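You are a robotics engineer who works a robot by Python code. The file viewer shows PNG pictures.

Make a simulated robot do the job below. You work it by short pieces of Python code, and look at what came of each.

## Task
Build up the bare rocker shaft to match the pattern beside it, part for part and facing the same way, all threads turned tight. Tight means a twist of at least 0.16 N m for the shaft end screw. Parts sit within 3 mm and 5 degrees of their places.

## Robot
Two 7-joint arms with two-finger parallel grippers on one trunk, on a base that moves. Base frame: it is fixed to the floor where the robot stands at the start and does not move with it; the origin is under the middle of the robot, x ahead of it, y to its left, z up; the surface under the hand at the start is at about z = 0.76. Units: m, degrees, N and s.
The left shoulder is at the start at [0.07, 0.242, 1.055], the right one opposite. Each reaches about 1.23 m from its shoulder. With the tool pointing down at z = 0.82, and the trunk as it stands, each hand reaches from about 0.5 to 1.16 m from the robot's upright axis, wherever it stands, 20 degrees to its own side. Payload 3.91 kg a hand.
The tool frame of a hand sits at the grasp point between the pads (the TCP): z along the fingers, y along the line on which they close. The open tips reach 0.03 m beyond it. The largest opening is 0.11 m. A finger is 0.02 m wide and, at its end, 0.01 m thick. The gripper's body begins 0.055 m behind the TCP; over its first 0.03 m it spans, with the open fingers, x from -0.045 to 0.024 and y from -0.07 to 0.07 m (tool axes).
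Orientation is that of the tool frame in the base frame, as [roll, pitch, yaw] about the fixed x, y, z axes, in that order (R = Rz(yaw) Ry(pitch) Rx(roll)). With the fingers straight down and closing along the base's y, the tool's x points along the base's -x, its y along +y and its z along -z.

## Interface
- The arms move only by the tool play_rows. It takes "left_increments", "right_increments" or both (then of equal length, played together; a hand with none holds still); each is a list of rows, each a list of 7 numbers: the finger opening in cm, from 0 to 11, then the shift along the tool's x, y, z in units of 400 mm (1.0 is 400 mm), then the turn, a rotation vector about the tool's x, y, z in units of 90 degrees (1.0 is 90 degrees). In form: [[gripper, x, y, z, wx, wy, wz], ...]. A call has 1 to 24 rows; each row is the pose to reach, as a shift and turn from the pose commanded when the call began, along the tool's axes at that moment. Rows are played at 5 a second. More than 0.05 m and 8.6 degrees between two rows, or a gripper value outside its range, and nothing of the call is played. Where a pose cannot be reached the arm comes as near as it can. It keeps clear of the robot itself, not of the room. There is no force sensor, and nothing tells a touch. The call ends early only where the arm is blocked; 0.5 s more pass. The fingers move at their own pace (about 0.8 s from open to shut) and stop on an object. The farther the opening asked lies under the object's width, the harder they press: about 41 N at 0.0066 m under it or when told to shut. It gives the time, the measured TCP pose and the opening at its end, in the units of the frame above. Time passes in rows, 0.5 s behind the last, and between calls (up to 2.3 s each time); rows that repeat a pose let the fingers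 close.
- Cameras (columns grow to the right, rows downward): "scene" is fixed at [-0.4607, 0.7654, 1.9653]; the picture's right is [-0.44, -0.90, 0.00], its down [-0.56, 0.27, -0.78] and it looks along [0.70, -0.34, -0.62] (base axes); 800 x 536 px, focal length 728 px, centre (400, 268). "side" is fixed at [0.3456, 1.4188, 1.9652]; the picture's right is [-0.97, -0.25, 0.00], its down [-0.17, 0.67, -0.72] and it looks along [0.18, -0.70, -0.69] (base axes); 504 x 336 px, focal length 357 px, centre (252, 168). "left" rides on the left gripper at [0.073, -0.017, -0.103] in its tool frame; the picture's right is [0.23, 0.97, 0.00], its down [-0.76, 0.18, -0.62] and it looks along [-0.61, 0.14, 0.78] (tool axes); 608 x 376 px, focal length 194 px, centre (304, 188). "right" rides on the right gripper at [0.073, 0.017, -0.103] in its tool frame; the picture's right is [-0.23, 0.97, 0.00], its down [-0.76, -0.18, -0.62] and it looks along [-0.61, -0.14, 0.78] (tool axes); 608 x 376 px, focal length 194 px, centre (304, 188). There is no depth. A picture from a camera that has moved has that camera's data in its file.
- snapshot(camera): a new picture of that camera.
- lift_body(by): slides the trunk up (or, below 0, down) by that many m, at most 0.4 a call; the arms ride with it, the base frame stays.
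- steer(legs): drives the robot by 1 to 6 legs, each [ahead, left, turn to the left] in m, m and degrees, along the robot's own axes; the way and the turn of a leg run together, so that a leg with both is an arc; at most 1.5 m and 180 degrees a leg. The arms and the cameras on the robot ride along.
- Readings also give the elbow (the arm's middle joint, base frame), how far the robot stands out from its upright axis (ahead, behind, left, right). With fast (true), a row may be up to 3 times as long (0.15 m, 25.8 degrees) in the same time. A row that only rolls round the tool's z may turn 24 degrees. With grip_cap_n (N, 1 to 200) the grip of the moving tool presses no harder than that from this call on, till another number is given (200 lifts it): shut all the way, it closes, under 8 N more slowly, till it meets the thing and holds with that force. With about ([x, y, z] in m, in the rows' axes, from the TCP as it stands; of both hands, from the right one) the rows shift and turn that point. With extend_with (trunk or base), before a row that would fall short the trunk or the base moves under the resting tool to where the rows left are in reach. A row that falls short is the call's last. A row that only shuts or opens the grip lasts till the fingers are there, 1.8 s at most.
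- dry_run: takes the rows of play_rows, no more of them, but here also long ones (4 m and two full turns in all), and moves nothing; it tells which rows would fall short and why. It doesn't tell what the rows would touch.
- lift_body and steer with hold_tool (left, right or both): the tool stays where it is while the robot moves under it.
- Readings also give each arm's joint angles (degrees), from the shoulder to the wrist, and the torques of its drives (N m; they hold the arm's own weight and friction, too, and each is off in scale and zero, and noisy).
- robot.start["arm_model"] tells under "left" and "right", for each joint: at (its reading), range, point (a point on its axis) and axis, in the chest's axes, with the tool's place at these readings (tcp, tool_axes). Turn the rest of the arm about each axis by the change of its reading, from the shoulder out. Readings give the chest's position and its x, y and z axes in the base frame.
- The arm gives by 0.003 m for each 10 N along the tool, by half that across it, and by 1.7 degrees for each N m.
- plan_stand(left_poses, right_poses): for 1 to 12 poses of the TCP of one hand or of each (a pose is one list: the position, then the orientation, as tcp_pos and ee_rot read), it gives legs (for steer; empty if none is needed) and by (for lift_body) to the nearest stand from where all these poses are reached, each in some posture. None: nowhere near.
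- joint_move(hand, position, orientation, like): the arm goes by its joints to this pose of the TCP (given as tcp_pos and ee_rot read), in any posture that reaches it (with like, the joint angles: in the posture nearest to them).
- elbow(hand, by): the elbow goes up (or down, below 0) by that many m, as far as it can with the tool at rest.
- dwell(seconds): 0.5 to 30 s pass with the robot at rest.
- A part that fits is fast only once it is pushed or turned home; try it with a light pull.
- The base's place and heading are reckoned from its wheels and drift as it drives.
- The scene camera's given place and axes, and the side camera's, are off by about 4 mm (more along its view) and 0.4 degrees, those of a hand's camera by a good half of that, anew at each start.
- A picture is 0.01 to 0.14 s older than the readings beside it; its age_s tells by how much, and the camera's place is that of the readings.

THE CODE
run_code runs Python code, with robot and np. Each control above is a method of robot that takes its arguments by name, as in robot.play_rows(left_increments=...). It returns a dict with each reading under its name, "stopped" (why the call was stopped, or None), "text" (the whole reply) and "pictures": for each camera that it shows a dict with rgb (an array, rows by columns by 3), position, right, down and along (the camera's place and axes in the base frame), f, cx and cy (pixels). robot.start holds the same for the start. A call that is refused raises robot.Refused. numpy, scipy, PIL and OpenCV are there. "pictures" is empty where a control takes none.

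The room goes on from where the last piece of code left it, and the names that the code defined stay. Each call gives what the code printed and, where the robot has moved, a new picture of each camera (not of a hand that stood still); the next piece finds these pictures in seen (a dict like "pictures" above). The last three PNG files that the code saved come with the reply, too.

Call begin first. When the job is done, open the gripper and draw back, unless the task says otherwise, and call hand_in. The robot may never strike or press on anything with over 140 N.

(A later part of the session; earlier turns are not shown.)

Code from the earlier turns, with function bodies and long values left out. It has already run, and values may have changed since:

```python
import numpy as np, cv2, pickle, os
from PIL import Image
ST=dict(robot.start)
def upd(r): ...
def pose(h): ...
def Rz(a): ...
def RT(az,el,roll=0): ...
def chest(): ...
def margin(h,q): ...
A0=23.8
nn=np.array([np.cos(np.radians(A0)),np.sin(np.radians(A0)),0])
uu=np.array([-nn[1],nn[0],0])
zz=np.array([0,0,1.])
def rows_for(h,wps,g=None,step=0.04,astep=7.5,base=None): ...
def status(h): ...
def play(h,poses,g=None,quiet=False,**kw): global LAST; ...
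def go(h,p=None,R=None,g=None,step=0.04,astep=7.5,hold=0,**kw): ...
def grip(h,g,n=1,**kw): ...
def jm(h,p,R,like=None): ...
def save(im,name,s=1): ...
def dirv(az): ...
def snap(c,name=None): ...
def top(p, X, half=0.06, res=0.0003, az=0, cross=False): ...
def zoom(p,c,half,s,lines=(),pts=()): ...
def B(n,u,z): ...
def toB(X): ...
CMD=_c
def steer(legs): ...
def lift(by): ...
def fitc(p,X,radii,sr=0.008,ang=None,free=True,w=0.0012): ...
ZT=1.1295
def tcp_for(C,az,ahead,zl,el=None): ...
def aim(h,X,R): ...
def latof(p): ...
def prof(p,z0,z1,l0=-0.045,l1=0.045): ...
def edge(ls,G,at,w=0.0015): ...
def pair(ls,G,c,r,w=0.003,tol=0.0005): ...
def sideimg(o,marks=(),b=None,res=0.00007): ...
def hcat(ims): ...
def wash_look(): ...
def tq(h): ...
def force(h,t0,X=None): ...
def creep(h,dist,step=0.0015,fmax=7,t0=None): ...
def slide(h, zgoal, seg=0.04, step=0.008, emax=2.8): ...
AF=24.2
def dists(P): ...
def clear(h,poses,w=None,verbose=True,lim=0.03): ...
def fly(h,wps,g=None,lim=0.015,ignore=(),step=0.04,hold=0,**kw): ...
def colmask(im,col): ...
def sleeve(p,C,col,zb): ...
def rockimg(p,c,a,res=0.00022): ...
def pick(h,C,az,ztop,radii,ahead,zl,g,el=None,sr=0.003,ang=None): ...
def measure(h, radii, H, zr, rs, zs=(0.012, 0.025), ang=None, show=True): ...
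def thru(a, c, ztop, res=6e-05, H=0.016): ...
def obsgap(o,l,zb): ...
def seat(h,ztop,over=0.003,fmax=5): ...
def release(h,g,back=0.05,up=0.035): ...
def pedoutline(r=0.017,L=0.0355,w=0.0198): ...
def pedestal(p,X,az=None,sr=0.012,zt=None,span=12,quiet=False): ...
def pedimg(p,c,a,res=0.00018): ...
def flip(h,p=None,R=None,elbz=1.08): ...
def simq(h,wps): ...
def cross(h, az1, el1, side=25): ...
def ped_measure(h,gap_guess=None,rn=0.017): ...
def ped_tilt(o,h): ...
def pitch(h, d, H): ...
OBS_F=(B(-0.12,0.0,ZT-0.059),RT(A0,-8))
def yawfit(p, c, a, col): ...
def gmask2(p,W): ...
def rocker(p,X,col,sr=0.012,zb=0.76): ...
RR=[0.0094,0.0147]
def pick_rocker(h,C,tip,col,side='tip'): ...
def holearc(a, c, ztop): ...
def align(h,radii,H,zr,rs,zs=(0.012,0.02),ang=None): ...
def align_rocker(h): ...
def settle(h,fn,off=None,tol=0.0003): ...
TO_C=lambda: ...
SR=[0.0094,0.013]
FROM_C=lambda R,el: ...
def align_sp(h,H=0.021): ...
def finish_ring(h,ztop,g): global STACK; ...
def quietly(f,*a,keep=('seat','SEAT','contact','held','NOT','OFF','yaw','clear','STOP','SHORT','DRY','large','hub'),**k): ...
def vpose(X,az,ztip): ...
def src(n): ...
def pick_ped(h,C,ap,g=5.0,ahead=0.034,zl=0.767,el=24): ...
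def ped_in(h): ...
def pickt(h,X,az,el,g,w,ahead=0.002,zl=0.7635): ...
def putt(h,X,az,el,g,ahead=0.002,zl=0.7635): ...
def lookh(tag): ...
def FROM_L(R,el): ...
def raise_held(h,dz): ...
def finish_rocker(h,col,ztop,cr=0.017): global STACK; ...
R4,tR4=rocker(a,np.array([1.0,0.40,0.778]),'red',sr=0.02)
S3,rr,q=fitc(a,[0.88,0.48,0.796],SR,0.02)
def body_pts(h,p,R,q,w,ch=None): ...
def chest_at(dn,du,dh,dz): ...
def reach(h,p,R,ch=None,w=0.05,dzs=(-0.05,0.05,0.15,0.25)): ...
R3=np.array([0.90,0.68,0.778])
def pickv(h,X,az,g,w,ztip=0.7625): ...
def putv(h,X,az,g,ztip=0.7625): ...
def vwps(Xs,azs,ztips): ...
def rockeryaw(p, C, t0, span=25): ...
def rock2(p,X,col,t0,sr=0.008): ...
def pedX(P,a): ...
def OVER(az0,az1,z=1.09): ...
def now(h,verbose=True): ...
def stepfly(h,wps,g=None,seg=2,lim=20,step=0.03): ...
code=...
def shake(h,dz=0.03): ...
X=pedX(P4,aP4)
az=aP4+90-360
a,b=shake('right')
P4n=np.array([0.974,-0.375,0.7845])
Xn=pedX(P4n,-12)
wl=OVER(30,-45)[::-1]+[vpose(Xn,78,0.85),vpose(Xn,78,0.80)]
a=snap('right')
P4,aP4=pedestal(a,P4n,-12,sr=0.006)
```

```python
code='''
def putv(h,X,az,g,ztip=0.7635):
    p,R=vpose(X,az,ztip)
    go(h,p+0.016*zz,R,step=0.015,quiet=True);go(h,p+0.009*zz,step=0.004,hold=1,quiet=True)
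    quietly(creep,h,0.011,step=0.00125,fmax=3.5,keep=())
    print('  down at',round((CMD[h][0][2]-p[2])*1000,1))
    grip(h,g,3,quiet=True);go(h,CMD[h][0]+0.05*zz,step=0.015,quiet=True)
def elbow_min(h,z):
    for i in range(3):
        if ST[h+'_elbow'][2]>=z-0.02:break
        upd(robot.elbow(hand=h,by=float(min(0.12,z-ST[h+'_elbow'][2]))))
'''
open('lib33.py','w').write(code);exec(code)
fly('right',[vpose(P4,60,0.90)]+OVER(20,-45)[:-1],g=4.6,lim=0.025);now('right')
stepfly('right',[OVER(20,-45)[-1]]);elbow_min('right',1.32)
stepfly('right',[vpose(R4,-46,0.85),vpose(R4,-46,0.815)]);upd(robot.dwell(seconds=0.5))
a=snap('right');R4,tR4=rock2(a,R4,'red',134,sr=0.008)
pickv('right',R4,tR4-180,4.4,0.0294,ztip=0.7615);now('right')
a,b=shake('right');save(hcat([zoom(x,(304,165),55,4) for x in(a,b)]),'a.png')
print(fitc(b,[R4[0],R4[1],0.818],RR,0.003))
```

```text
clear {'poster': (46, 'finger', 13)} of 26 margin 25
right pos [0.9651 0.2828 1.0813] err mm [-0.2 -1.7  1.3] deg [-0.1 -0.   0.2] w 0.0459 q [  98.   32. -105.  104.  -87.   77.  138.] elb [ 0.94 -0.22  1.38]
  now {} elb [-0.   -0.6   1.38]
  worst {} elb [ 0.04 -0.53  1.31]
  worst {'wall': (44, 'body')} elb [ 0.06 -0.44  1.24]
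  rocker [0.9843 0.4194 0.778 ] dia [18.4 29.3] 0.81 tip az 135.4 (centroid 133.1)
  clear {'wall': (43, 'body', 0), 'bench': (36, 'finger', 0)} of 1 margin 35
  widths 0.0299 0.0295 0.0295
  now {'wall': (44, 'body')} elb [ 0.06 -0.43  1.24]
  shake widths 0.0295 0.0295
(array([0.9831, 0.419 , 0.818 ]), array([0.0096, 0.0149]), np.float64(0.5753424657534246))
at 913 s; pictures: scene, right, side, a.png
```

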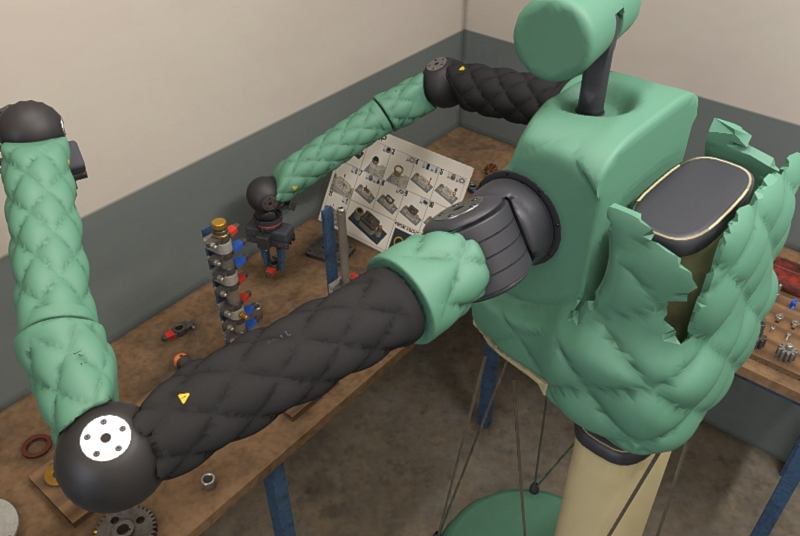

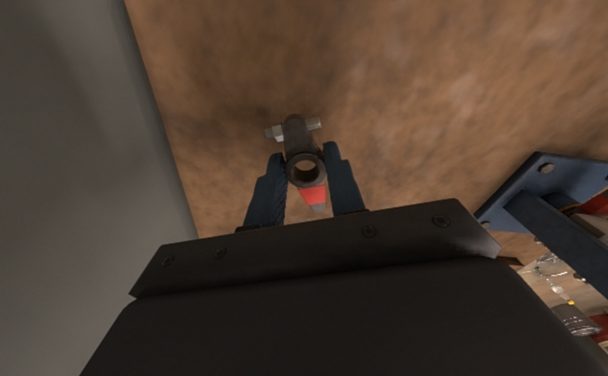

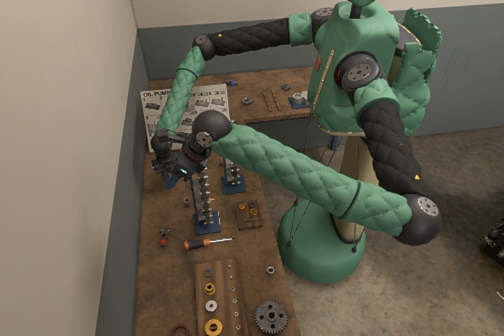

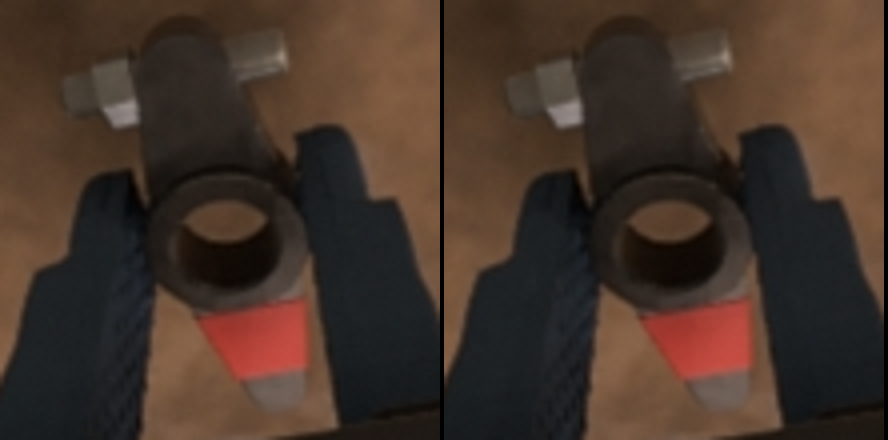

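```python
R4n=np.array([1.01,-0.25,0.778])
wl=OVER(0,-45)[::-1]+[vpose(R4n,0,0.85),vpose(R4n,0,0.80)]
fly('right',wl[:2],step=0.03,lim=0.025);assert ST['right_grip_width']>0.028
fly('right',wl[2:],step=0.03,lim=0.025);now('right');assert ST['right_grip_width']>0.028
putv('right',R4n,0,4.4,ztip=0.7615)
a=snap('right');R4,tR4=rock2(a,R4n,'red',180);save(rockimg(a,R4,tR4),'a.png')
fly('right',[vpose(R4,10,0.90)]+OVER(20,80)[:-1],g=4.2,lim=0.025);now('right')
stepfly('right',[OVER(20,90)[-1]]);elbow_min('right',1.32)
p,R=tcp_for(S3,100,-0.004,0.768,65)
stepfly('right',[(p+0.07*zz-0.02*dirv(100),R)]);upd(robot.dwell(seconds=0.5))
a=snap('right');c,rr,q=fitc(a,S3,SR,0.008);print(c,rr,q)
```

```text
clear {'wall': (58, 'body', 0)} of 10 margin 31
right pos [0.9651 0.2824 1.0794] err mm [-0.2 -2.1 -0.6] deg [ 0.  -0.   0.3] w 0.0295 q [  97.   32. -106.  104.  -87.   77.  138.] elb [ 0.95 -0.21  1.38]
  clear {'poster': (53, 'finger', 14), 'bench': (40, 'finger', 29)} of 30 margin 26
right pos [ 1.0112 -0.2526  0.8294] err mm [ 1.2 -2.6 -0.6] deg [-0.1 -0.3 -0.1] w 0.0295 q [  86.   77. -121.  107. -103.   56.   56.] elb [ 0.74 -0.58  1.3 ]
  now {'wall': (87, 'upper')} elb [-0.33 -0.85  1.3 ]
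 z 0.7993 F n,u,z [-0.7 -0.8  1.2] err [ 1.2 -1.6  0.1]
 z 0.7981 F n,u,z [-0.7  0.4  1.5] err [ 0.5 -1.1 -1. ]
 z 0.7968 F n,u,z [-0.8  1.2  1.5] err [ 1.7  0.7 -0.7]
 z 0.7956 F n,u,z [-1.3  0.1  2. ] err [ 2.2 -1.2  0.7]
 z 0.7944 F n,u,z [-0.7 -0.4  0.4] err [ 1.6 -1.7  0. ]
 z 0.7932 F n,u,z [-1.3  0.2  2.1] err [ 1.4 -1.5 -0.5]
 z 0.7919 F n,u,z [-1.  -0.1  0.8] err [ 0.7 -2.4 -0.4]
 z 0.7907 F n,u,z [-1.4  1.7  4.1] err [ 1.4 -0.8  0.4]
contact
  down at -0.8
  rocker [ 1.0104 -0.2505  0.778 ] dia [18.1 29.3] 0.77 tip az -180.4 (centroid -181.5)
  clear {'poster': (53, 'finger', 11)} of 24 margin 27
right pos [0.9661 0.2825 1.0794] err mm [ 0.8 -2.  -0.6] deg [-0.1 -0.2  0.2] w 0.0427 q [  97.   32. -105.  104.  -88.   78.   13.] elb [ 0.95 -0.21  1.38]
  now {} elb [ 0.   -0.6   1.38]
  worst {} elb [ 0.04 -0.52  1.31]
  worst {'shaft': (81, 'body'), 'pattern': (51, 'cam'), 'stack': (83, 'body'), 'poster': (75, 'fore')} elb [ 0.04 -0.47  1.2 ]
[0.8707 0.5059 0.796 ] [0.0092 0.0132] 0.9178082191780822
at 944 s; pictures: scene, right, side, a.png
```

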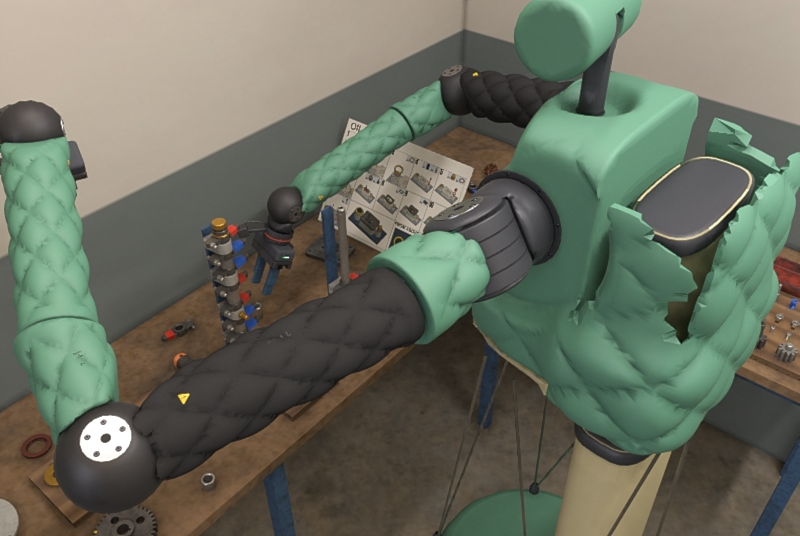

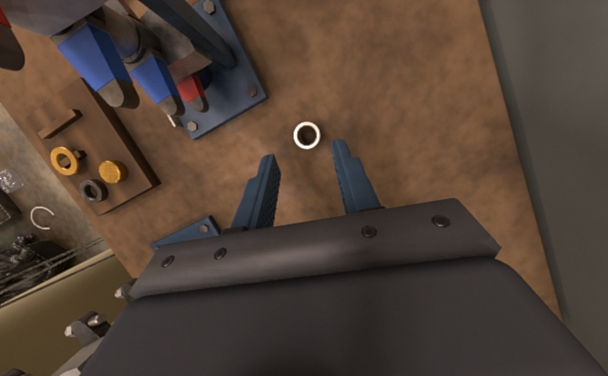

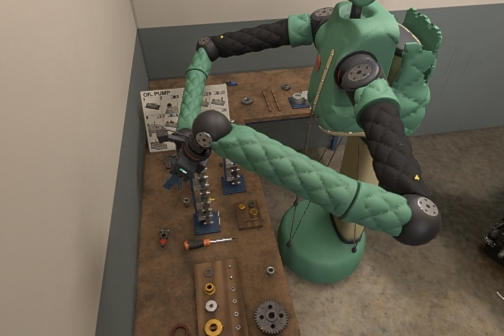

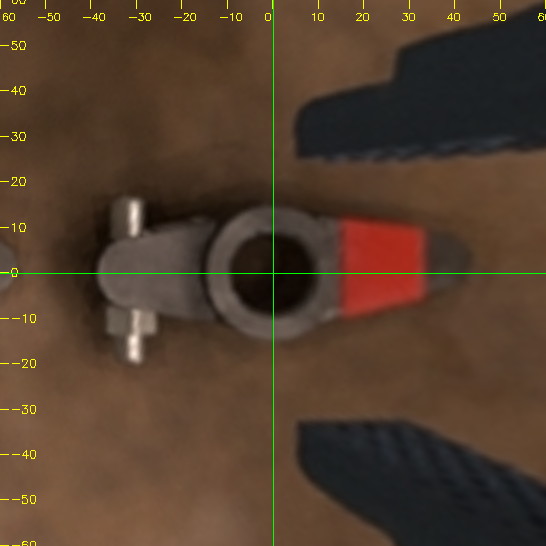

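```python
print(SR);S3=c;elbow_min('right',1.30)
p,R=tcp_for(S3,100,-0.004,0.768,65)
stepfly('right',[(p+0.035*zz,R)]);a=snap('right');S3,rr,q=fitc(a,S3,SR,0.004);print(S3,rr)
p,R=tcp_for(S3,100,-0.004,0.768,65)
go('right',p,R,step=0.008,hold=1,quiet=True);now('right')
grip('right',2.0,4,grip_cap_n=6,quiet=True);w0=ST['right_grip_width'];grip('right',0,4,grip_cap_n=200,quiet=True);print(w0,ST['right_grip_width'])
assert 0.022<ST['right_grip_width']<0.028
go('right',p+0.005*zz,step=0.0025,hold=2,quiet=True);go('right',p+0.04*zz,step=0.008,hold=1,quiet=True)
a,b=shake('right');save(hcat([zoom(x,(304,165),55,4) for x in(a,b)]),'a.png')
```

```text
[0.0094, 0.013]
  worst {'shaft': (88, 'fore'), 'stack': (88, 'body'), 'pattern': (36, 'finger')} elb [ 0.07 -0.41  1.28]
[0.8703 0.5063 0.796 ] [0.0094 0.0131]
  now {'shaft': (86, 'fore'), 'stack': (87, 'body'), 'pattern': (35, 'finger'), 'bench': (77, 'body')} elb [ 0.07 -0.39  1.26]
0.0254 0.0246
  shake widths 0.0246 0.0246
at 958 s; pictures: scene, right, side, a.png
```

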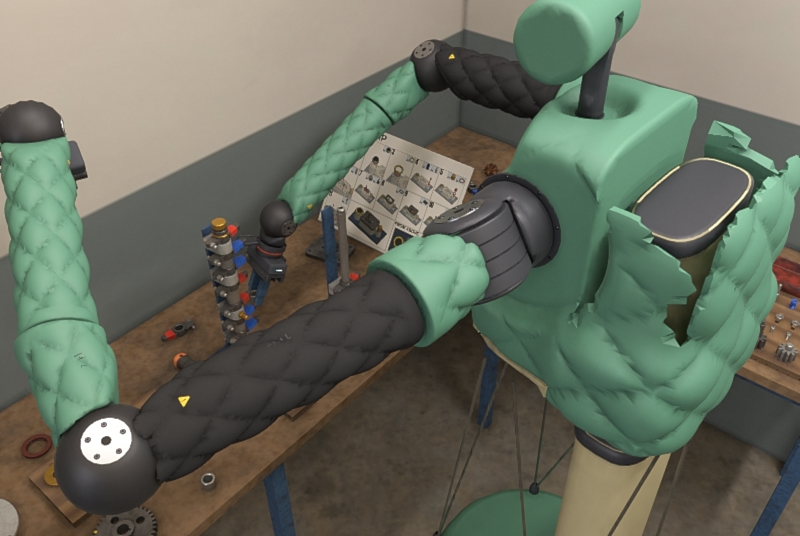

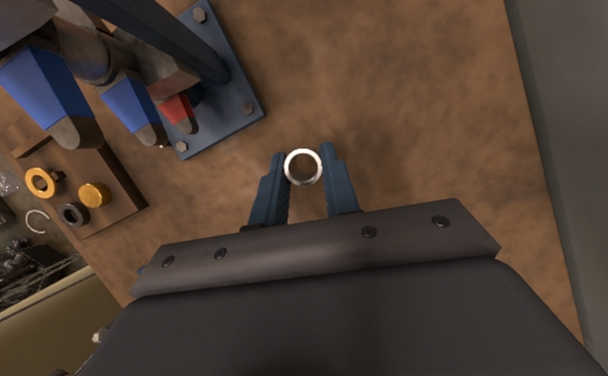

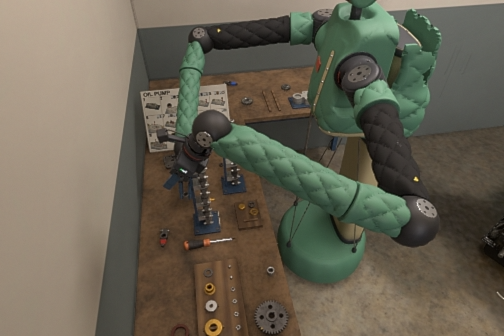

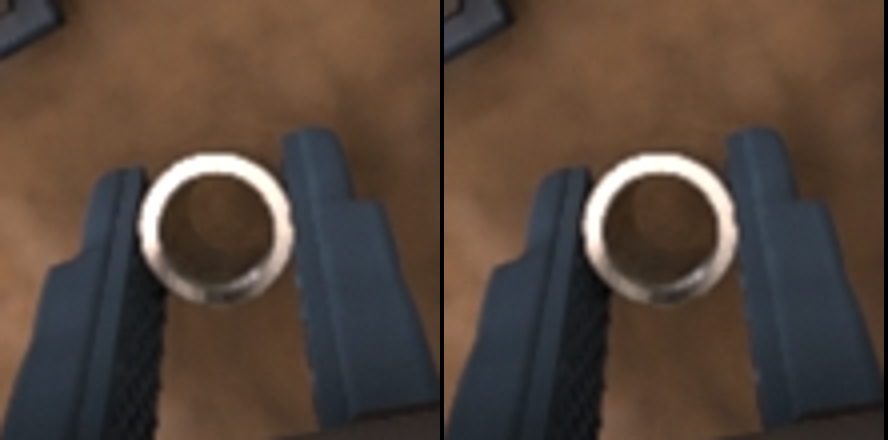

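```python
code='''
def putt(h,X,az,el,g,ahead=0.002,zl=0.7635):
    p,R=tcp_for(X,az,ahead,zl,el)
    go(h,p+0.016*zz,R,step=0.015,quiet=True);go(h,p+0.008*zz,step=0.004,hold=1,quiet=True)
    quietly(creep,h,0.010,step=0.00125,fmax=3.5,keep=())
    print('  down at',round((CMD[h][0][2]-p[2])*1000,1))
    grip(h,g,3,quiet=True);go(h,CMD[h][0]+0.045*zz,step=0.015,quiet=True)
'''
open('lib34.py','w').write(code);exec(code)
S3n=np.array([0.905,-0.245,0.796])
f=lambda X,az,z:tcp_for(X,az,-0.004,z,65)
wl=[f(B(0.23,0.03,0),95,0.88),f(B(0.23,-0.13,0),80,1.05),f(B(0.22,-0.32,0),50,1.10),f(B(0.18,-0.55,0),20,1.10),f(np.array([1.02,-0.28,0]),0,1.0),f(S3n,0,0.87),f(S3n,0,0.81)]
fly('right',wl[:2],step=0.03,lim=0.025);assert ST['right_grip_width']>0.023
fly('right',wl[2:],step=0.03,lim=0.025);now('right');assert ST['right_grip_width']>0.023
putt('right',S3n,0,65,4.0,ahead=-0.004,zl=0.768)
a=snap('right');S3,rr,q=fitc(a,S3n,SR,0.005);print(S3,rr,q)
fly('right',[f(np.array([0.95,-0.30,0]),0,0.95)])
p,R=tcp_for(R3,105,0,0.7635,90)
wl=[vpose(B(0.22,0.42,0),60,1.1),vpose(B(0.28,0.33,0),105,0.95),vpose(B(0.31,0.25,0),105,0.85)]
clear('left',rows_for('left',wl));status('left')
```

```text
clear {'pattern': (53, 'cam', 0)} of 12 margin 27
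right pos [0.9632 0.2959 1.0827] err mm [-1.9 -3.4  1.3] deg [ 0.1 -0.3  0.3] w 0.0246 q [ 106.   35. -119.  111.  -93.   43.   18.] elb [ 0.93 -0.25  1.45]
  clear {'bench': (53, 'finger', 30)} of 31 margin 1
right pos [ 0.8994 -0.2461  0.8407] err mm [ 2.  -1.1 -0.7] deg [-0.1 -0.   0.1] w 0.0246 q [  85.   87. -129.  128. -151.   54.   90.] elb [ 0.66 -0.63  1.3 ]
  now {'wall': (72, 'upper')} elb [-0.43 -0.87  1.3 ]
 z 0.8062 F n,u,z [ 2.   0.2 -2.7] err [ 1.5 -2.  -0.4]
 z 0.8049 F n,u,z [ 0.8 -0.3 -0.9] err [-0.2 -2.3 -0.1]
 z 0.8037 F n,u,z [ 0.7  0.  -0.8] err [ 1.5 -0.9 -0.1]
 z 0.8024 F n,u,z [ 1.1  0.6 -1. ] err [-0.3 -2.5 -1.3]
 z 0.8012 F n,u,z [ 2.1 -0.  -2.4] err [ 0.7 -0.2 -0.3]
 z 0.7999 F n,u,z [0.7 0.4 0.3] err [ 0.7 -0.7  0.8]
 z 0.7987 F n,u,z [-1.1  0.8  3.9] err [ 0.8 -0.8  2. ]
contact
  down at -0.7
[ 0.9082 -0.245   0.796 ] [0.0092 0.013 ] 0.821917808219178
  clear {} of 4 margin 13
right pos [ 0.9425 -0.3012  0.9815] err mm [ 0.1 -1.2  0.1] deg [0.  0.2 0. ] w 0.0398 q [  86.   99. -108.  131. -128.   60.   65.] elb [ 0.56 -0.68  1.31]
  clear {'pattern': (22, 'fore', 18), 'wall': (24, 'body', 18)} of 19 margin 14
left pos [0.6997 0.8364 1.32  ] err mm [ 1.9 -0.9  1.1] deg [0. 0. 0.] w 0.0463 q [ 63.  83. -43. 110. -91.  75.   9.] elb [0.11 0.83 1.31]
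at 980 s; pictures: scene, right, side
```

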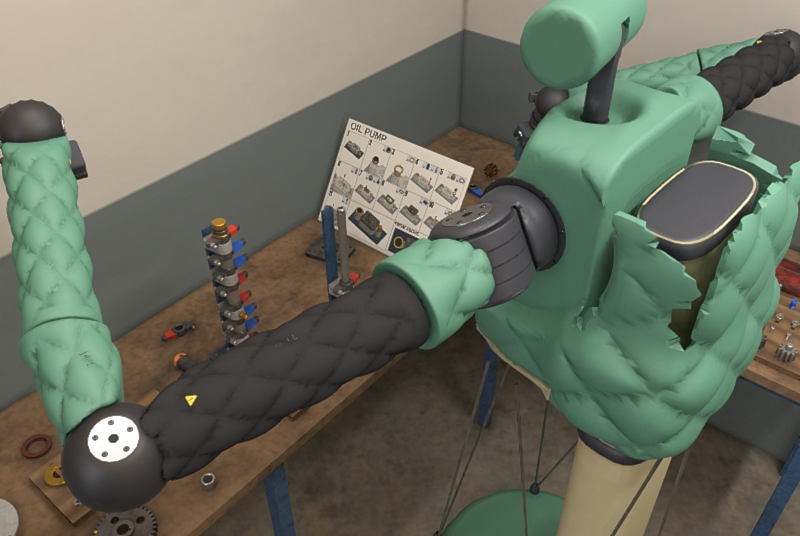

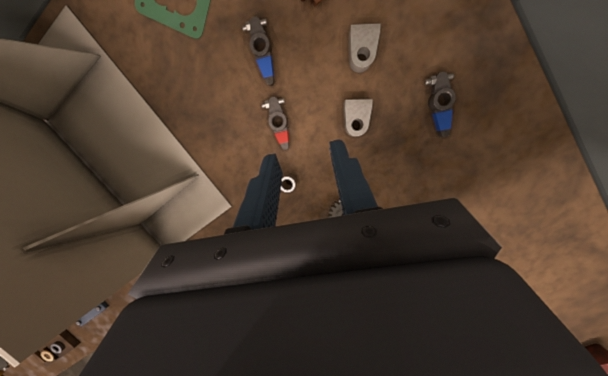

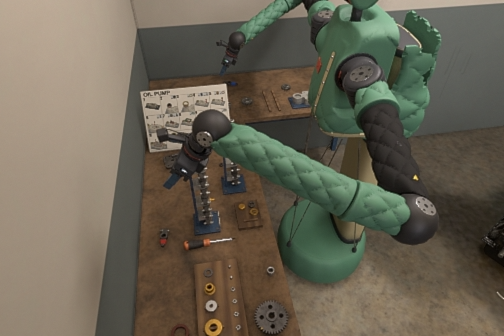

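```python
fly('left',[vpose(B(0.22,0.45,0),0,1.1),vpose(B(0.26,0.36,0),-50,0.95),tcp_for(B(0.29,0.30,0),-75,0,0.87,75)],lim=0.025,hold=1);now('left')
a=snap('left');R3,tR3=rock2(a,R3,'red',105,sr=0.025);print(toB(R3))
save(top(a,B(0.32,0.24,0.76),half=0.13,res=0.0004,az=A0),'a.png')
```

```text
clear {'wall': (40, 'body', 15)} of 16 margin 15
left pos [0.8492 0.7205 0.9025] err mm [ 1.  -2.1  0.9] deg [ 0.1 -0.2 -0.1] w 0.0463 q [ 52.  55. -60.  88. -97.  81. -70.] elb [0.33 0.79 1.13]
  now {'pattern': (73, 'body'), 'wall': (40, 'body')} elb [-0.16  0.57  1.13]
  rocker [0.8974 0.689  0.778 ] dia [19.1 29.5] 0.72 tip az 104.4 (centroid 102.4)
[0.3211 0.2476 0.778 ]
at 985 s; pictures: scene, left, side, a.png
```

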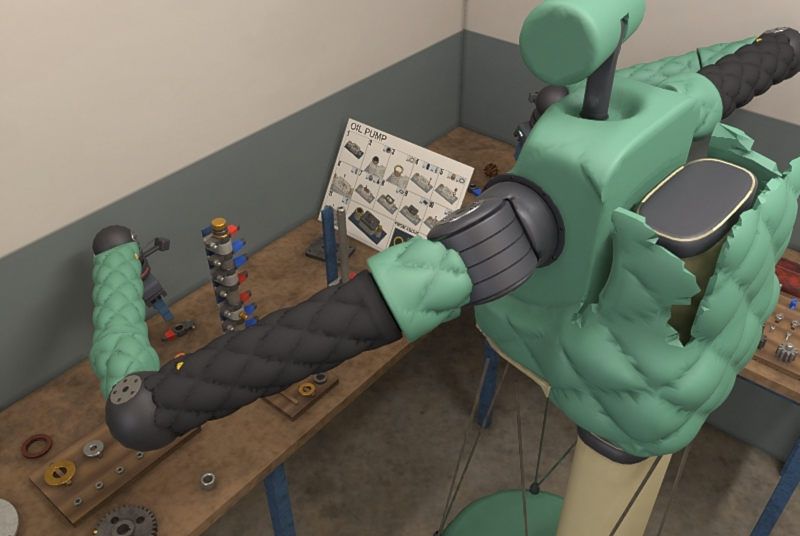

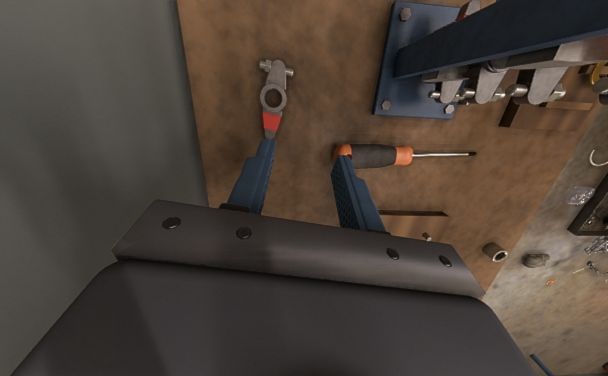

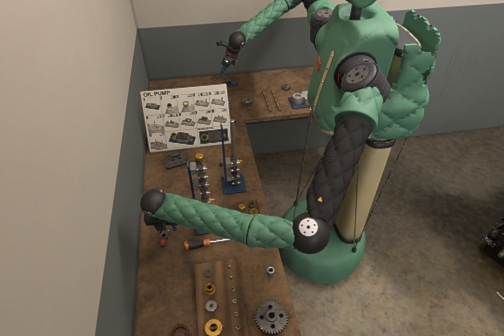

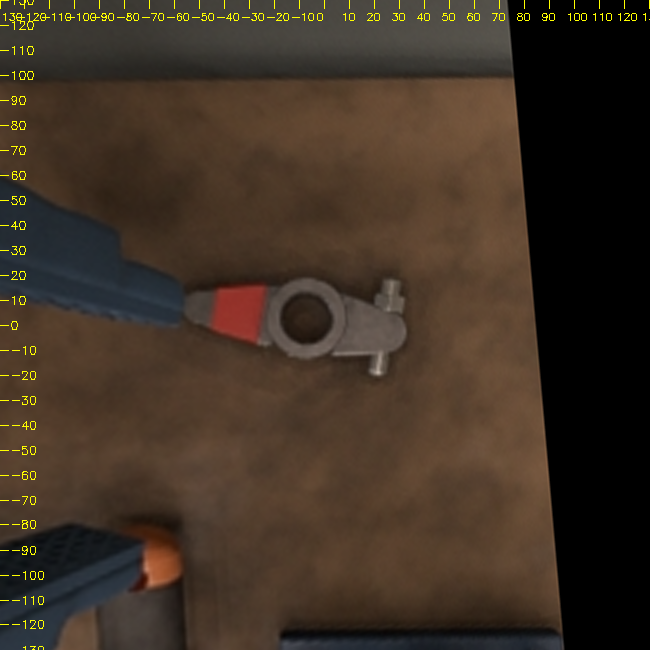

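```python
tR3=103.5;elbow_min('left',1.2)
stepfly('left',[vpose(R3,tR3-180,0.815)],g=4.4,lim=8);upd(robot.dwell(seconds=0.5))
a=snap('left');R3,t=rock2(a,R3,'red',tR3,sr=0.005)
pickv('left',R3,tR3-180,4.4,0.0294,ztip=0.762);now('left')
R3n=B(0.32,0.47,0.778)
fly('left',[vpose(B(0.30,0.33,0),-80,0.80),vpose(B(0.30,0.42,0),-120,0.80),vpose(R3n,-145,0.79)],step=0.02,lim=0.008)
assert ST['left_grip_width']>0.028
putv('left',R3n,-145,4.4,ztip=0.762)
a=snap('left');R3,tR3=rock2(a,R3n,'red',35);save(hcat([np.array(Image.open('a.png')),rockimg(a,R3,tR3)]),'a.png')
```

```text
worst {'pattern': (31, 'fore'), 'wall': (9, 'body')} elb [-0.08  0.53  1.17]
  rocker [0.8986 0.6872 0.778 ] dia [18.3 29.8] 0.66 tip az 104.5 (centroid 104.9)
  clear {'pattern': (27, 'fore', 0), 'wall': (12, 'body', 0), 'bench': (37, 'finger', 0)} of 1 margin 41
  widths 0.0297 0.0296 0.0296
  now {'pattern': (27, 'fore'), 'wall': (9, 'body')} elb [-0.08  0.52  1.17]
  clear {'pattern': (38, 'fore', 0), 'wall': (16, 'body', 0), 'bench': (30, 'finger', 14)} of 15 margin 21
left pos [0.8081 0.8895 0.8207] err mm [ 1.5 -2.6  0.7] deg [-0.2 -0.   0.1] w 0.0296 q [  66.   58.  -87.   73.  -97.   69. -150.] elb [0.34 0.81 1.19]
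 z 0.7998 F n,u,z [-0.3 -0.   1.4] err [ 1.8 -3.  -0.4]
 z 0.7986 F n,u,z [ 0.4 -0.1  1.7] err [ 1.  -3.3  0.9]
 z 0.7973 F n,u,z [0.5 0.3 2.5] err [ 1.1 -2.5 -0.2]
 z 0.7961 F n,u,z [ 0.9  0.6 -0.2] err [ 0.7 -2.9  1.2]
 z 0.7949 F n,u,z [0.3 0.1 1.5] err [ 0.9 -2.8  1.2]
 z 0.7937 F n,u,z [ 0.2 -0.1  1.5] err [ 1.7 -1.9  1.4]
 z 0.7924 F n,u,z [0.  1.2 0.8] err [ 1.7 -2.3  2.7]
 z 0.7912 F n,u,z [-0.2 -0.2  4. ] err [ 1.9 -1.9  3.9]
contact
  down at -0.8
  rocker [0.8118 0.8921 0.778 ] dia [18.4 29.8] 0.71 tip az 36.3 (centroid 36.4)
at 1008 s; pictures: scene, left, side, a.png
```

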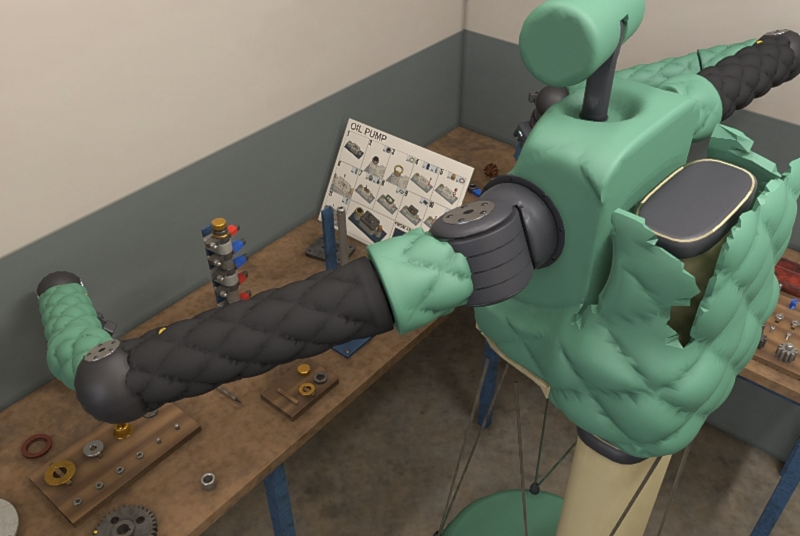

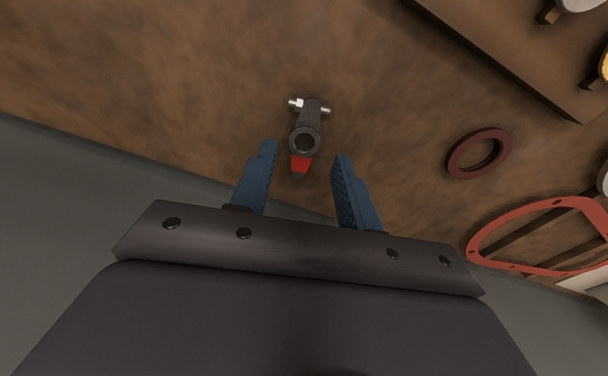

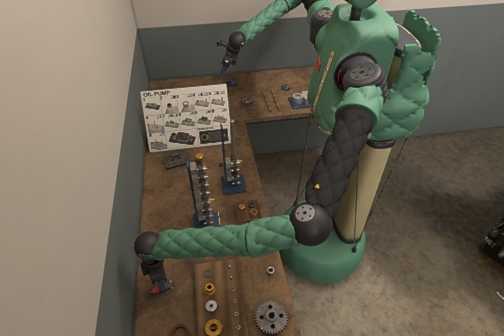

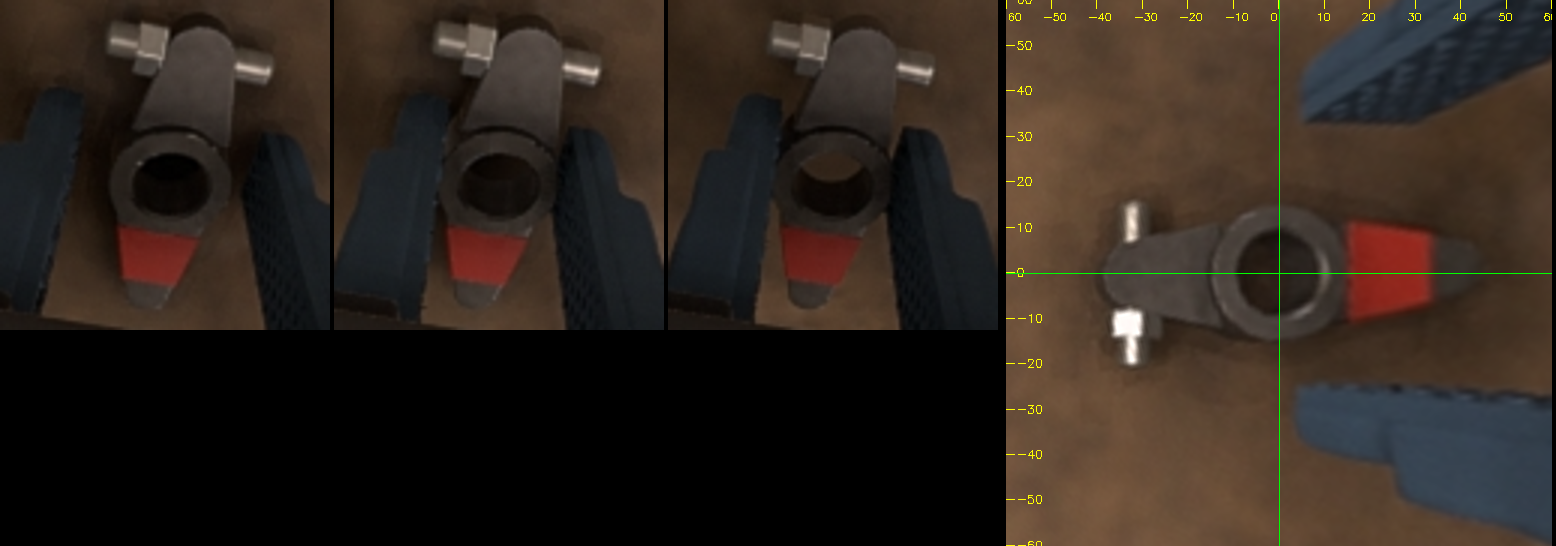

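```python
fly('left',[vpose(B(0.28,0.47,0),-130,0.92),vpose(B(0.22,0.50,0),-50,1.1),(B(0.22,0.50,1.34),RT(A0-10,50))],lim=0.008)
fly('right',[(B(0.18,-0.66,1.15),RT(5,55)),(B(0.22,-0.66,1.31),RT(10,45))])
steer([[-0.252,0.05,0]])
d=-0.53-ST['trunk travel left (down, up)'][0];print(d)
lift(-d if d>0 else d)
CMD['left']=pose('left');CMD['right']=pose('right');print(ST['robot x, y, heading'],chest()[0],ST['trunk travel left (down, up)']);now('left');now('right')
```

```text
clear {'wall': (51, 'fore', 0)} of 24 margin 23
left pos [0.7056 0.879  1.3391] err mm [ 2.6 -0.2 -0.9] deg [0.1 0.1 0.1] w 0.0442 q [ 83.  85. -64. 108. -95.  69.  16.] elb [0.11 0.83 1.33]
  clear {} of 12 margin 15
right pos [ 1.1715 -0.1833  1.3112] err mm [ 0.4 -1.1  1.2] deg [ 0.1  0.1 -0. ] w 0.0398 q [ 102.   80.  -90.  113. -116.   68.   49.] elb [ 0.72 -0.59  1.36]
steer None [-0.0022  0.0031 21.7   ]
left pos [0.4495 0.8326 1.3396] err mm [ 6.6 -4.9 -0.4] deg [-0.   0.1 -0.1] w 0.0442 q [ 83.  85. -64. 108. -95.  69.  16.] elb [-0.15  0.78  1.33]
right pos [ 0.9162 -0.2302  1.3114] err mm [ 3.3 -7.1  1.4] deg [ 0.2 -0.2 -0.2] w 0.0398 q [ 102.   80.  -90.  113. -116.   68.   49.] elb [ 0.47 -0.64  1.36]
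0.244
lift None [0.0049, 0.0041, 1.0846]
left pos [0.4491 0.8341 1.0955] err mm [ 6.2 -3.4 -0.5] deg [ 0.1  0.1 -0. ] w 0.0442 q [ 83.  85. -64. 108. -95.  69.  16.] elb [-0.15  0.78  1.09]
right pos [ 0.9161 -0.2294  1.0674] err mm [ 3.2 -6.3  1.4] deg [ 0.2 -0.2 -0.1] w 0.0398 q [ 103.   80.  -90.  113. -116.   68.   49.] elb [ 0.47 -0.64  1.11]
[-0.0019, 0.0032, 21.6] [0.0049 0.0041 1.0846] [-0.53, 0.41]
  now {} elb [-0.6   0.76  1.09]
  now {'poster': (70, 'finger')} elb [-0.61 -0.79  1.11]
at 1023 s; pictures: scene, right, left, side
```

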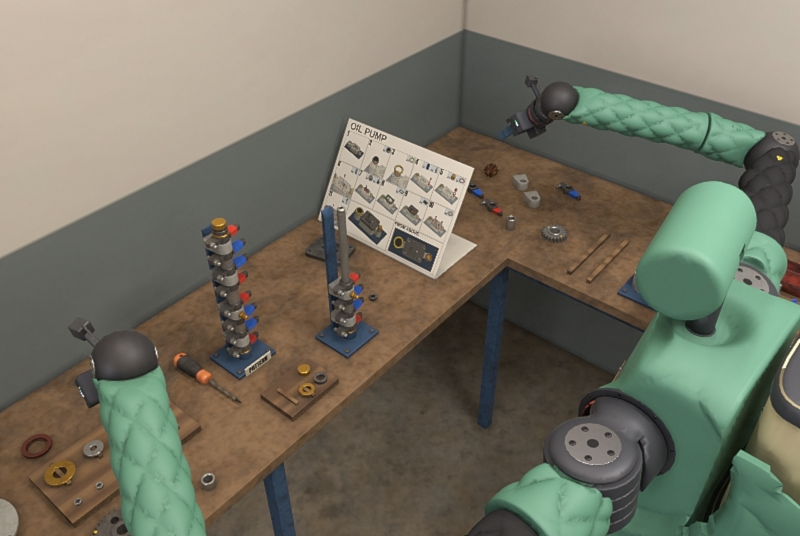

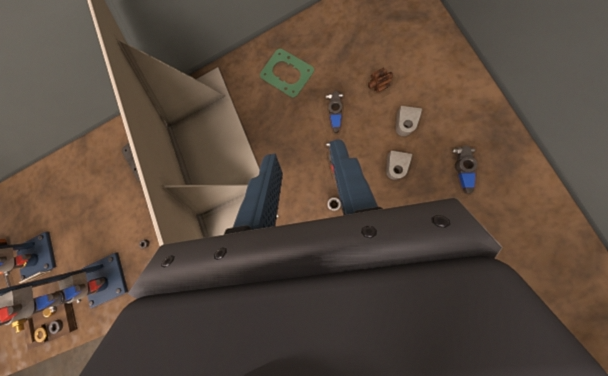

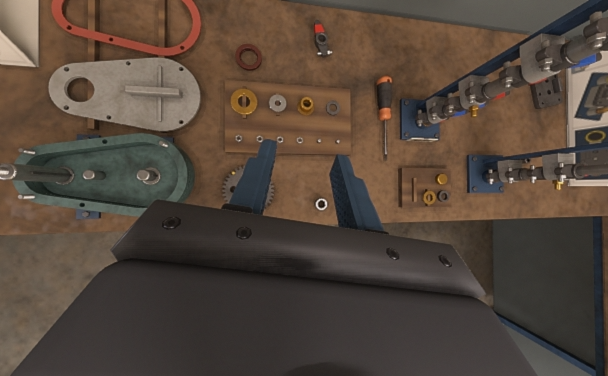

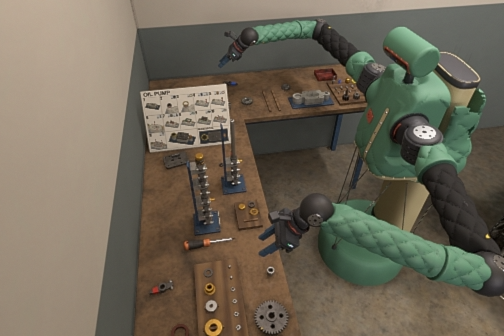

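```python
code='''
def flip2(h):
    q=np.array(ST[h+'_joint angles']);q[4]+=180 if q[4]<0 else -180;q[5]*=-1;q[6]+=180 if q[6]<0 else -180
    print('  like',np.round(q),'margin',round(margin(h,q)));s=np.sign(q[5])
    jm(h,*CMD[h],like=q.tolist())
    if np.sign(ST[h+'_joint angles'][5])!=s or ST[h+'_joint angles'][0]<20: raise RuntimeError('not flipped')
'''
open('lib35.py','w').write(code);exec(code)
LFLIP=(B(-0.06,0.48,1.15),RT(A0+15,35))
fly('left',[LFLIP]);flip2('left')
fly('left',[(B(-0.07,0.30,1.15),RT(A0+10,10)),(B(-0.11,0.12,1.10),RT(A0,-5)),OBS_F],g=11,hold=1)
o=snap('left');ls,G=prof(o,ZT-0.03,ZT-0.012);print(pair(ls,G,0.0,0.0089,0.008,0.0004))
p,R=tcp_for(S3,0,0.004,0.765,45)
fly('right',[(np.array([0.90,-0.26,0.98]),RT(0,45)),(p+0.06*zz-0.02*dirv(0),R)],g=4.0,hold=1)
a=snap('right');c,rr,q=fitc(a,S3,SR,0.012);print(c,c-S3,rr,q);S3=c
print(rock2(a,R4,'red',180,0.012)[0]-R4,pedestal(a,P4,aP4,0.012)[0]-P4)
```

```text
clear {} of 4 margin 21
left pos [0.4552 0.7466 1.1504] err mm [ 0.3 -1.3  0.4] deg [ 0.  -0.4 -0. ] w 0.0442 q [  85.   82.  -62.  124. -125.   78.   57.] elb [-0.12  0.78  1.09]
  like [  85.   82.  -62.  124.   55.  -78. -123.] margin 20
left pos [0.4547 0.7478 1.15  ] err mm [-0.2 -0.1  0. ] deg [ 0.1 -0.2  0.3] w 0.0442 q [  89.   82.  -66.  123.   56.  -79. -123.] elb [-0.12  0.79  1.09]
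  clear {} of 14 margin 2
left pos [0.5925 0.2825 1.0708] err mm [-1.2 -2.   0.3] deg [-0.1 -0.1 -0. ] w 0.1103 q [  78.   36.  -82.  138.  -16. -102.  -99.] elb [0.28 0.69 0.99]
(np.float64(-0.00022719184271300253), np.float64(0.01649282696297029), np.float32(9.71596))
  clear {} of 7 margin 26
right pos [ 0.8768 -0.2474  0.8526] err mm [-1.3 -2.4 -0.7] deg [ 0.1  0.3 -0.1] w 0.0398 q [  89.   82.  -99.  119. -138.   62.   74.] elb [ 0.45 -0.65  1.07]
[ 0.9063 -0.246   0.796 ] [-0.0019 -0.001   0.    ] [0.0091 0.013 ] 0.6506849315068494
  rocker [ 1.0081 -0.2505  0.778 ] dia [18.1 29.8] 0.66 tip az -179.7 (centroid -181.3)
  pedestal [ 0.976  -0.3728  0.7845] dia [18.1] 0.97 foot az -12.2 score 37
[-0.0022 -0.      0.    ] [-0.0005 -0.0005  0.    ]
at 1036 s; pictures: scene, right, left, side
```

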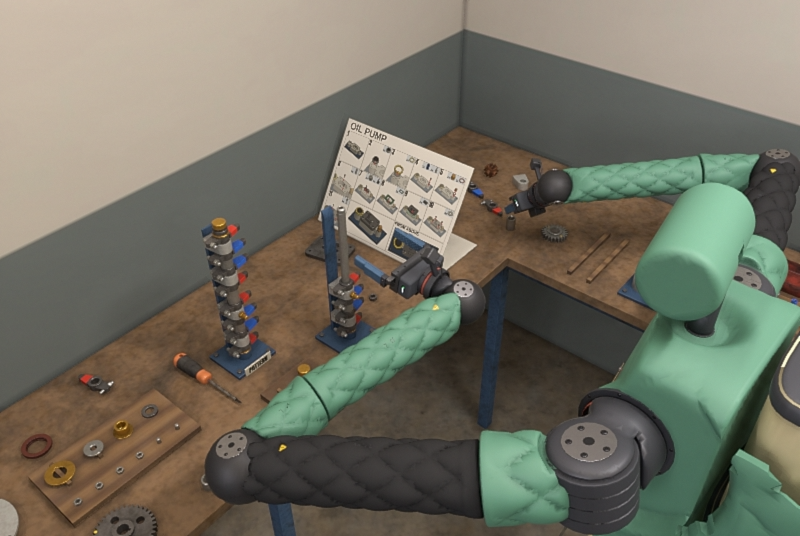

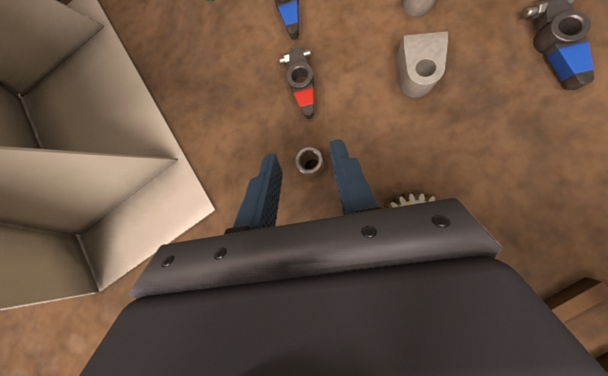

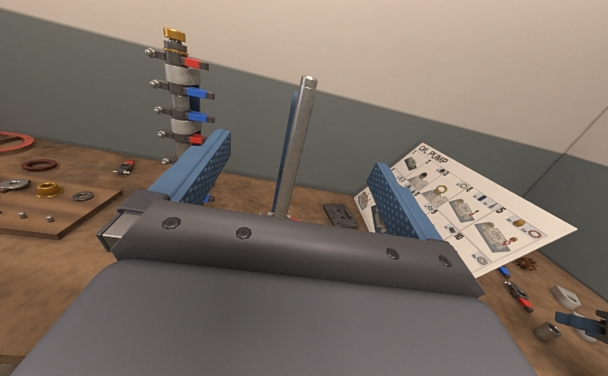

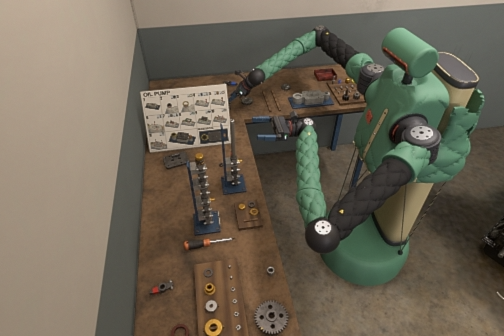

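```python
d,c=pick('right',S3,0,0.796,SR,0.002,0.767,4.0,el=38)
assert 0.023<ST['right_grip_width']<0.027
a,b=shake('right',0.02)
R=RT(AF+90,38)
wl=[(CMD['right'][0]+0.1*zz,None)]+FROM_C(R,38)[1:]
print([np.round(toB(w[0]),3) for w in wl])
ps=rows_for('right',wl+[(aim('right',B(0.001,0,ZT+0.04),R),R),(aim('right',B(0.001,0,0.97),R),R)]);clear('right',ps)
```

```text
seen [ 0.9064 -0.2455  0.796 ] [0.1 0.5 0. ] [18.7 26. ] 0.66
right pos [ 0.8912 -0.2462  0.7943] err mm [ 0.3 -0.5  1. ] deg [ 0.1 -0.   0.1] w 0.0398 q [  83.   80. -101.  117. -155.   57.   84.] elb [ 0.46 -0.64  1.06]
right pos [ 0.8894 -0.2452  0.7919] err mm [-1.5  0.5 -1.4] deg [0.2 0.2 0. ] w 0.0244 q [  83.   80. -101.  117. -154.   57.   84.] elb [ 0.46 -0.64  1.06]
  in hand [ 0.0113 -0.0012  0.0111] [18.5 26.2] 0.67
  in hand [0.0126 0.     0.0104] [18.2 25.7] 0.65
  lifted [ 0.0123 -0.0001  0.0111] [19.6 25.8] 0.75 w 0.0244
  shake widths 0.0244 0.0244
[array([-0.062, -0.605,  0.923]), array([-0.12, -0.55,  1.14]), array([-0.12, -0.38,  1.19]), array([-0.03, -0.14,  1.2 ]), array([ 0.   , -0.016,  1.182])]
  clear {'shaft': (0, 'finger', 27), 'stack': (10, 'finger', 31), 'other': (19, 'body', 30)} of 32 margin 16
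at 1044 s; pictures: scene, right, side, a.png
```

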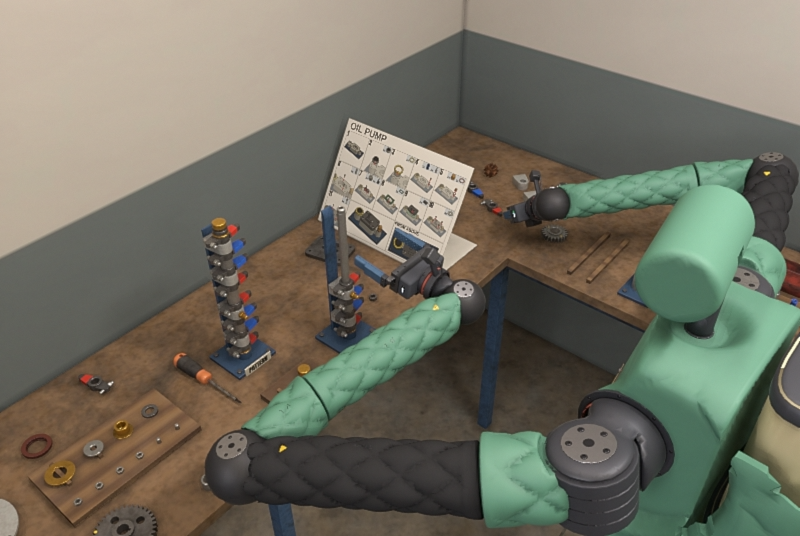

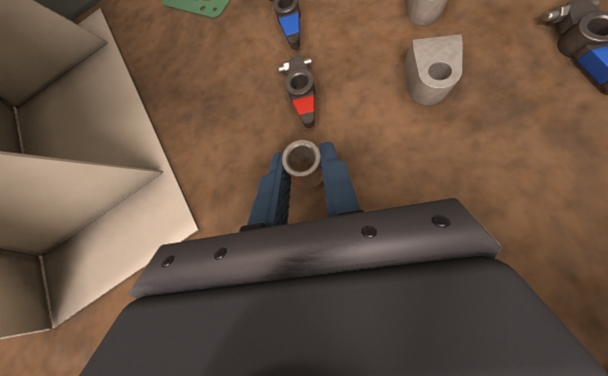

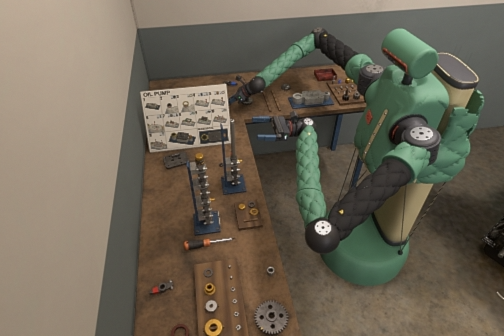

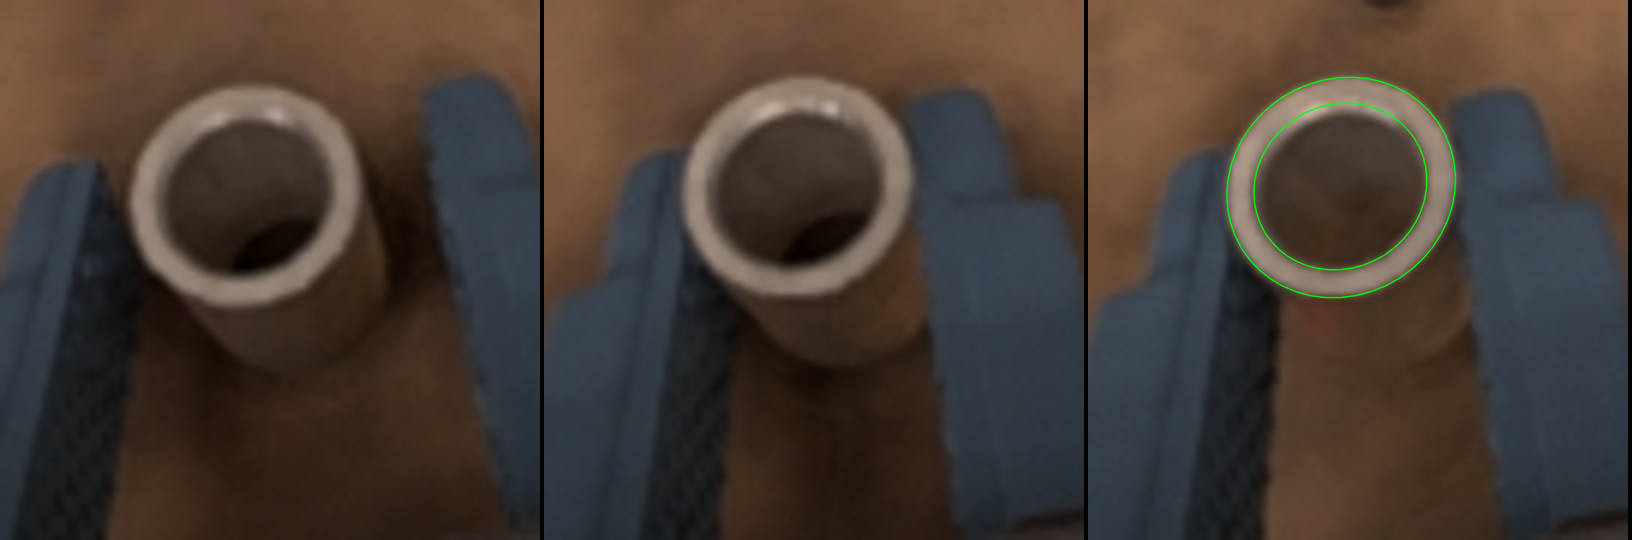

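```python
fly('right',wl,step=0.035)
assert ST['right_grip_width']>0.023
go('right',aim('right',B(0.001,-0.0005,ZT+0.036+0.004),R),step=0.008,hold=1)
off=align_sp('right',0.036)
im=np.array(Image.open('a.png'));a=snap('right');save(hcat([im,zoom(a,(304,178),40,6)]),'a.png')
```

```text
clear {'shaft': (31, 'finger', 27)} of 28 margin 16
right pos [0.71   0.3178 1.1818] err mm [-0.3 -0.3  0.2] deg [-0.2  0.2 -0.1] w 0.0244 q [103.  36. -83.  96. -51.  58. -35.] elb [ 0.68 -0.3   1.18]
right pos [0.7108 0.3172 1.1654] err mm [-0.6 -0.8 -1.2] deg [-0.   0.3 -0.2] w 0.0244 q [102.  36. -83.  97. -51.  58. -35.] elb [ 0.68 -0.3   1.18]
  obs shaft [-3.  17.8 74.5] part [ 0.5 25.7 87.6] | arc x 0.1 y -2.0 (0.8) | OFF n 1.13 u -3.62 gap 3.3
at 1052 s; pictures: scene, right, side, a.png
```

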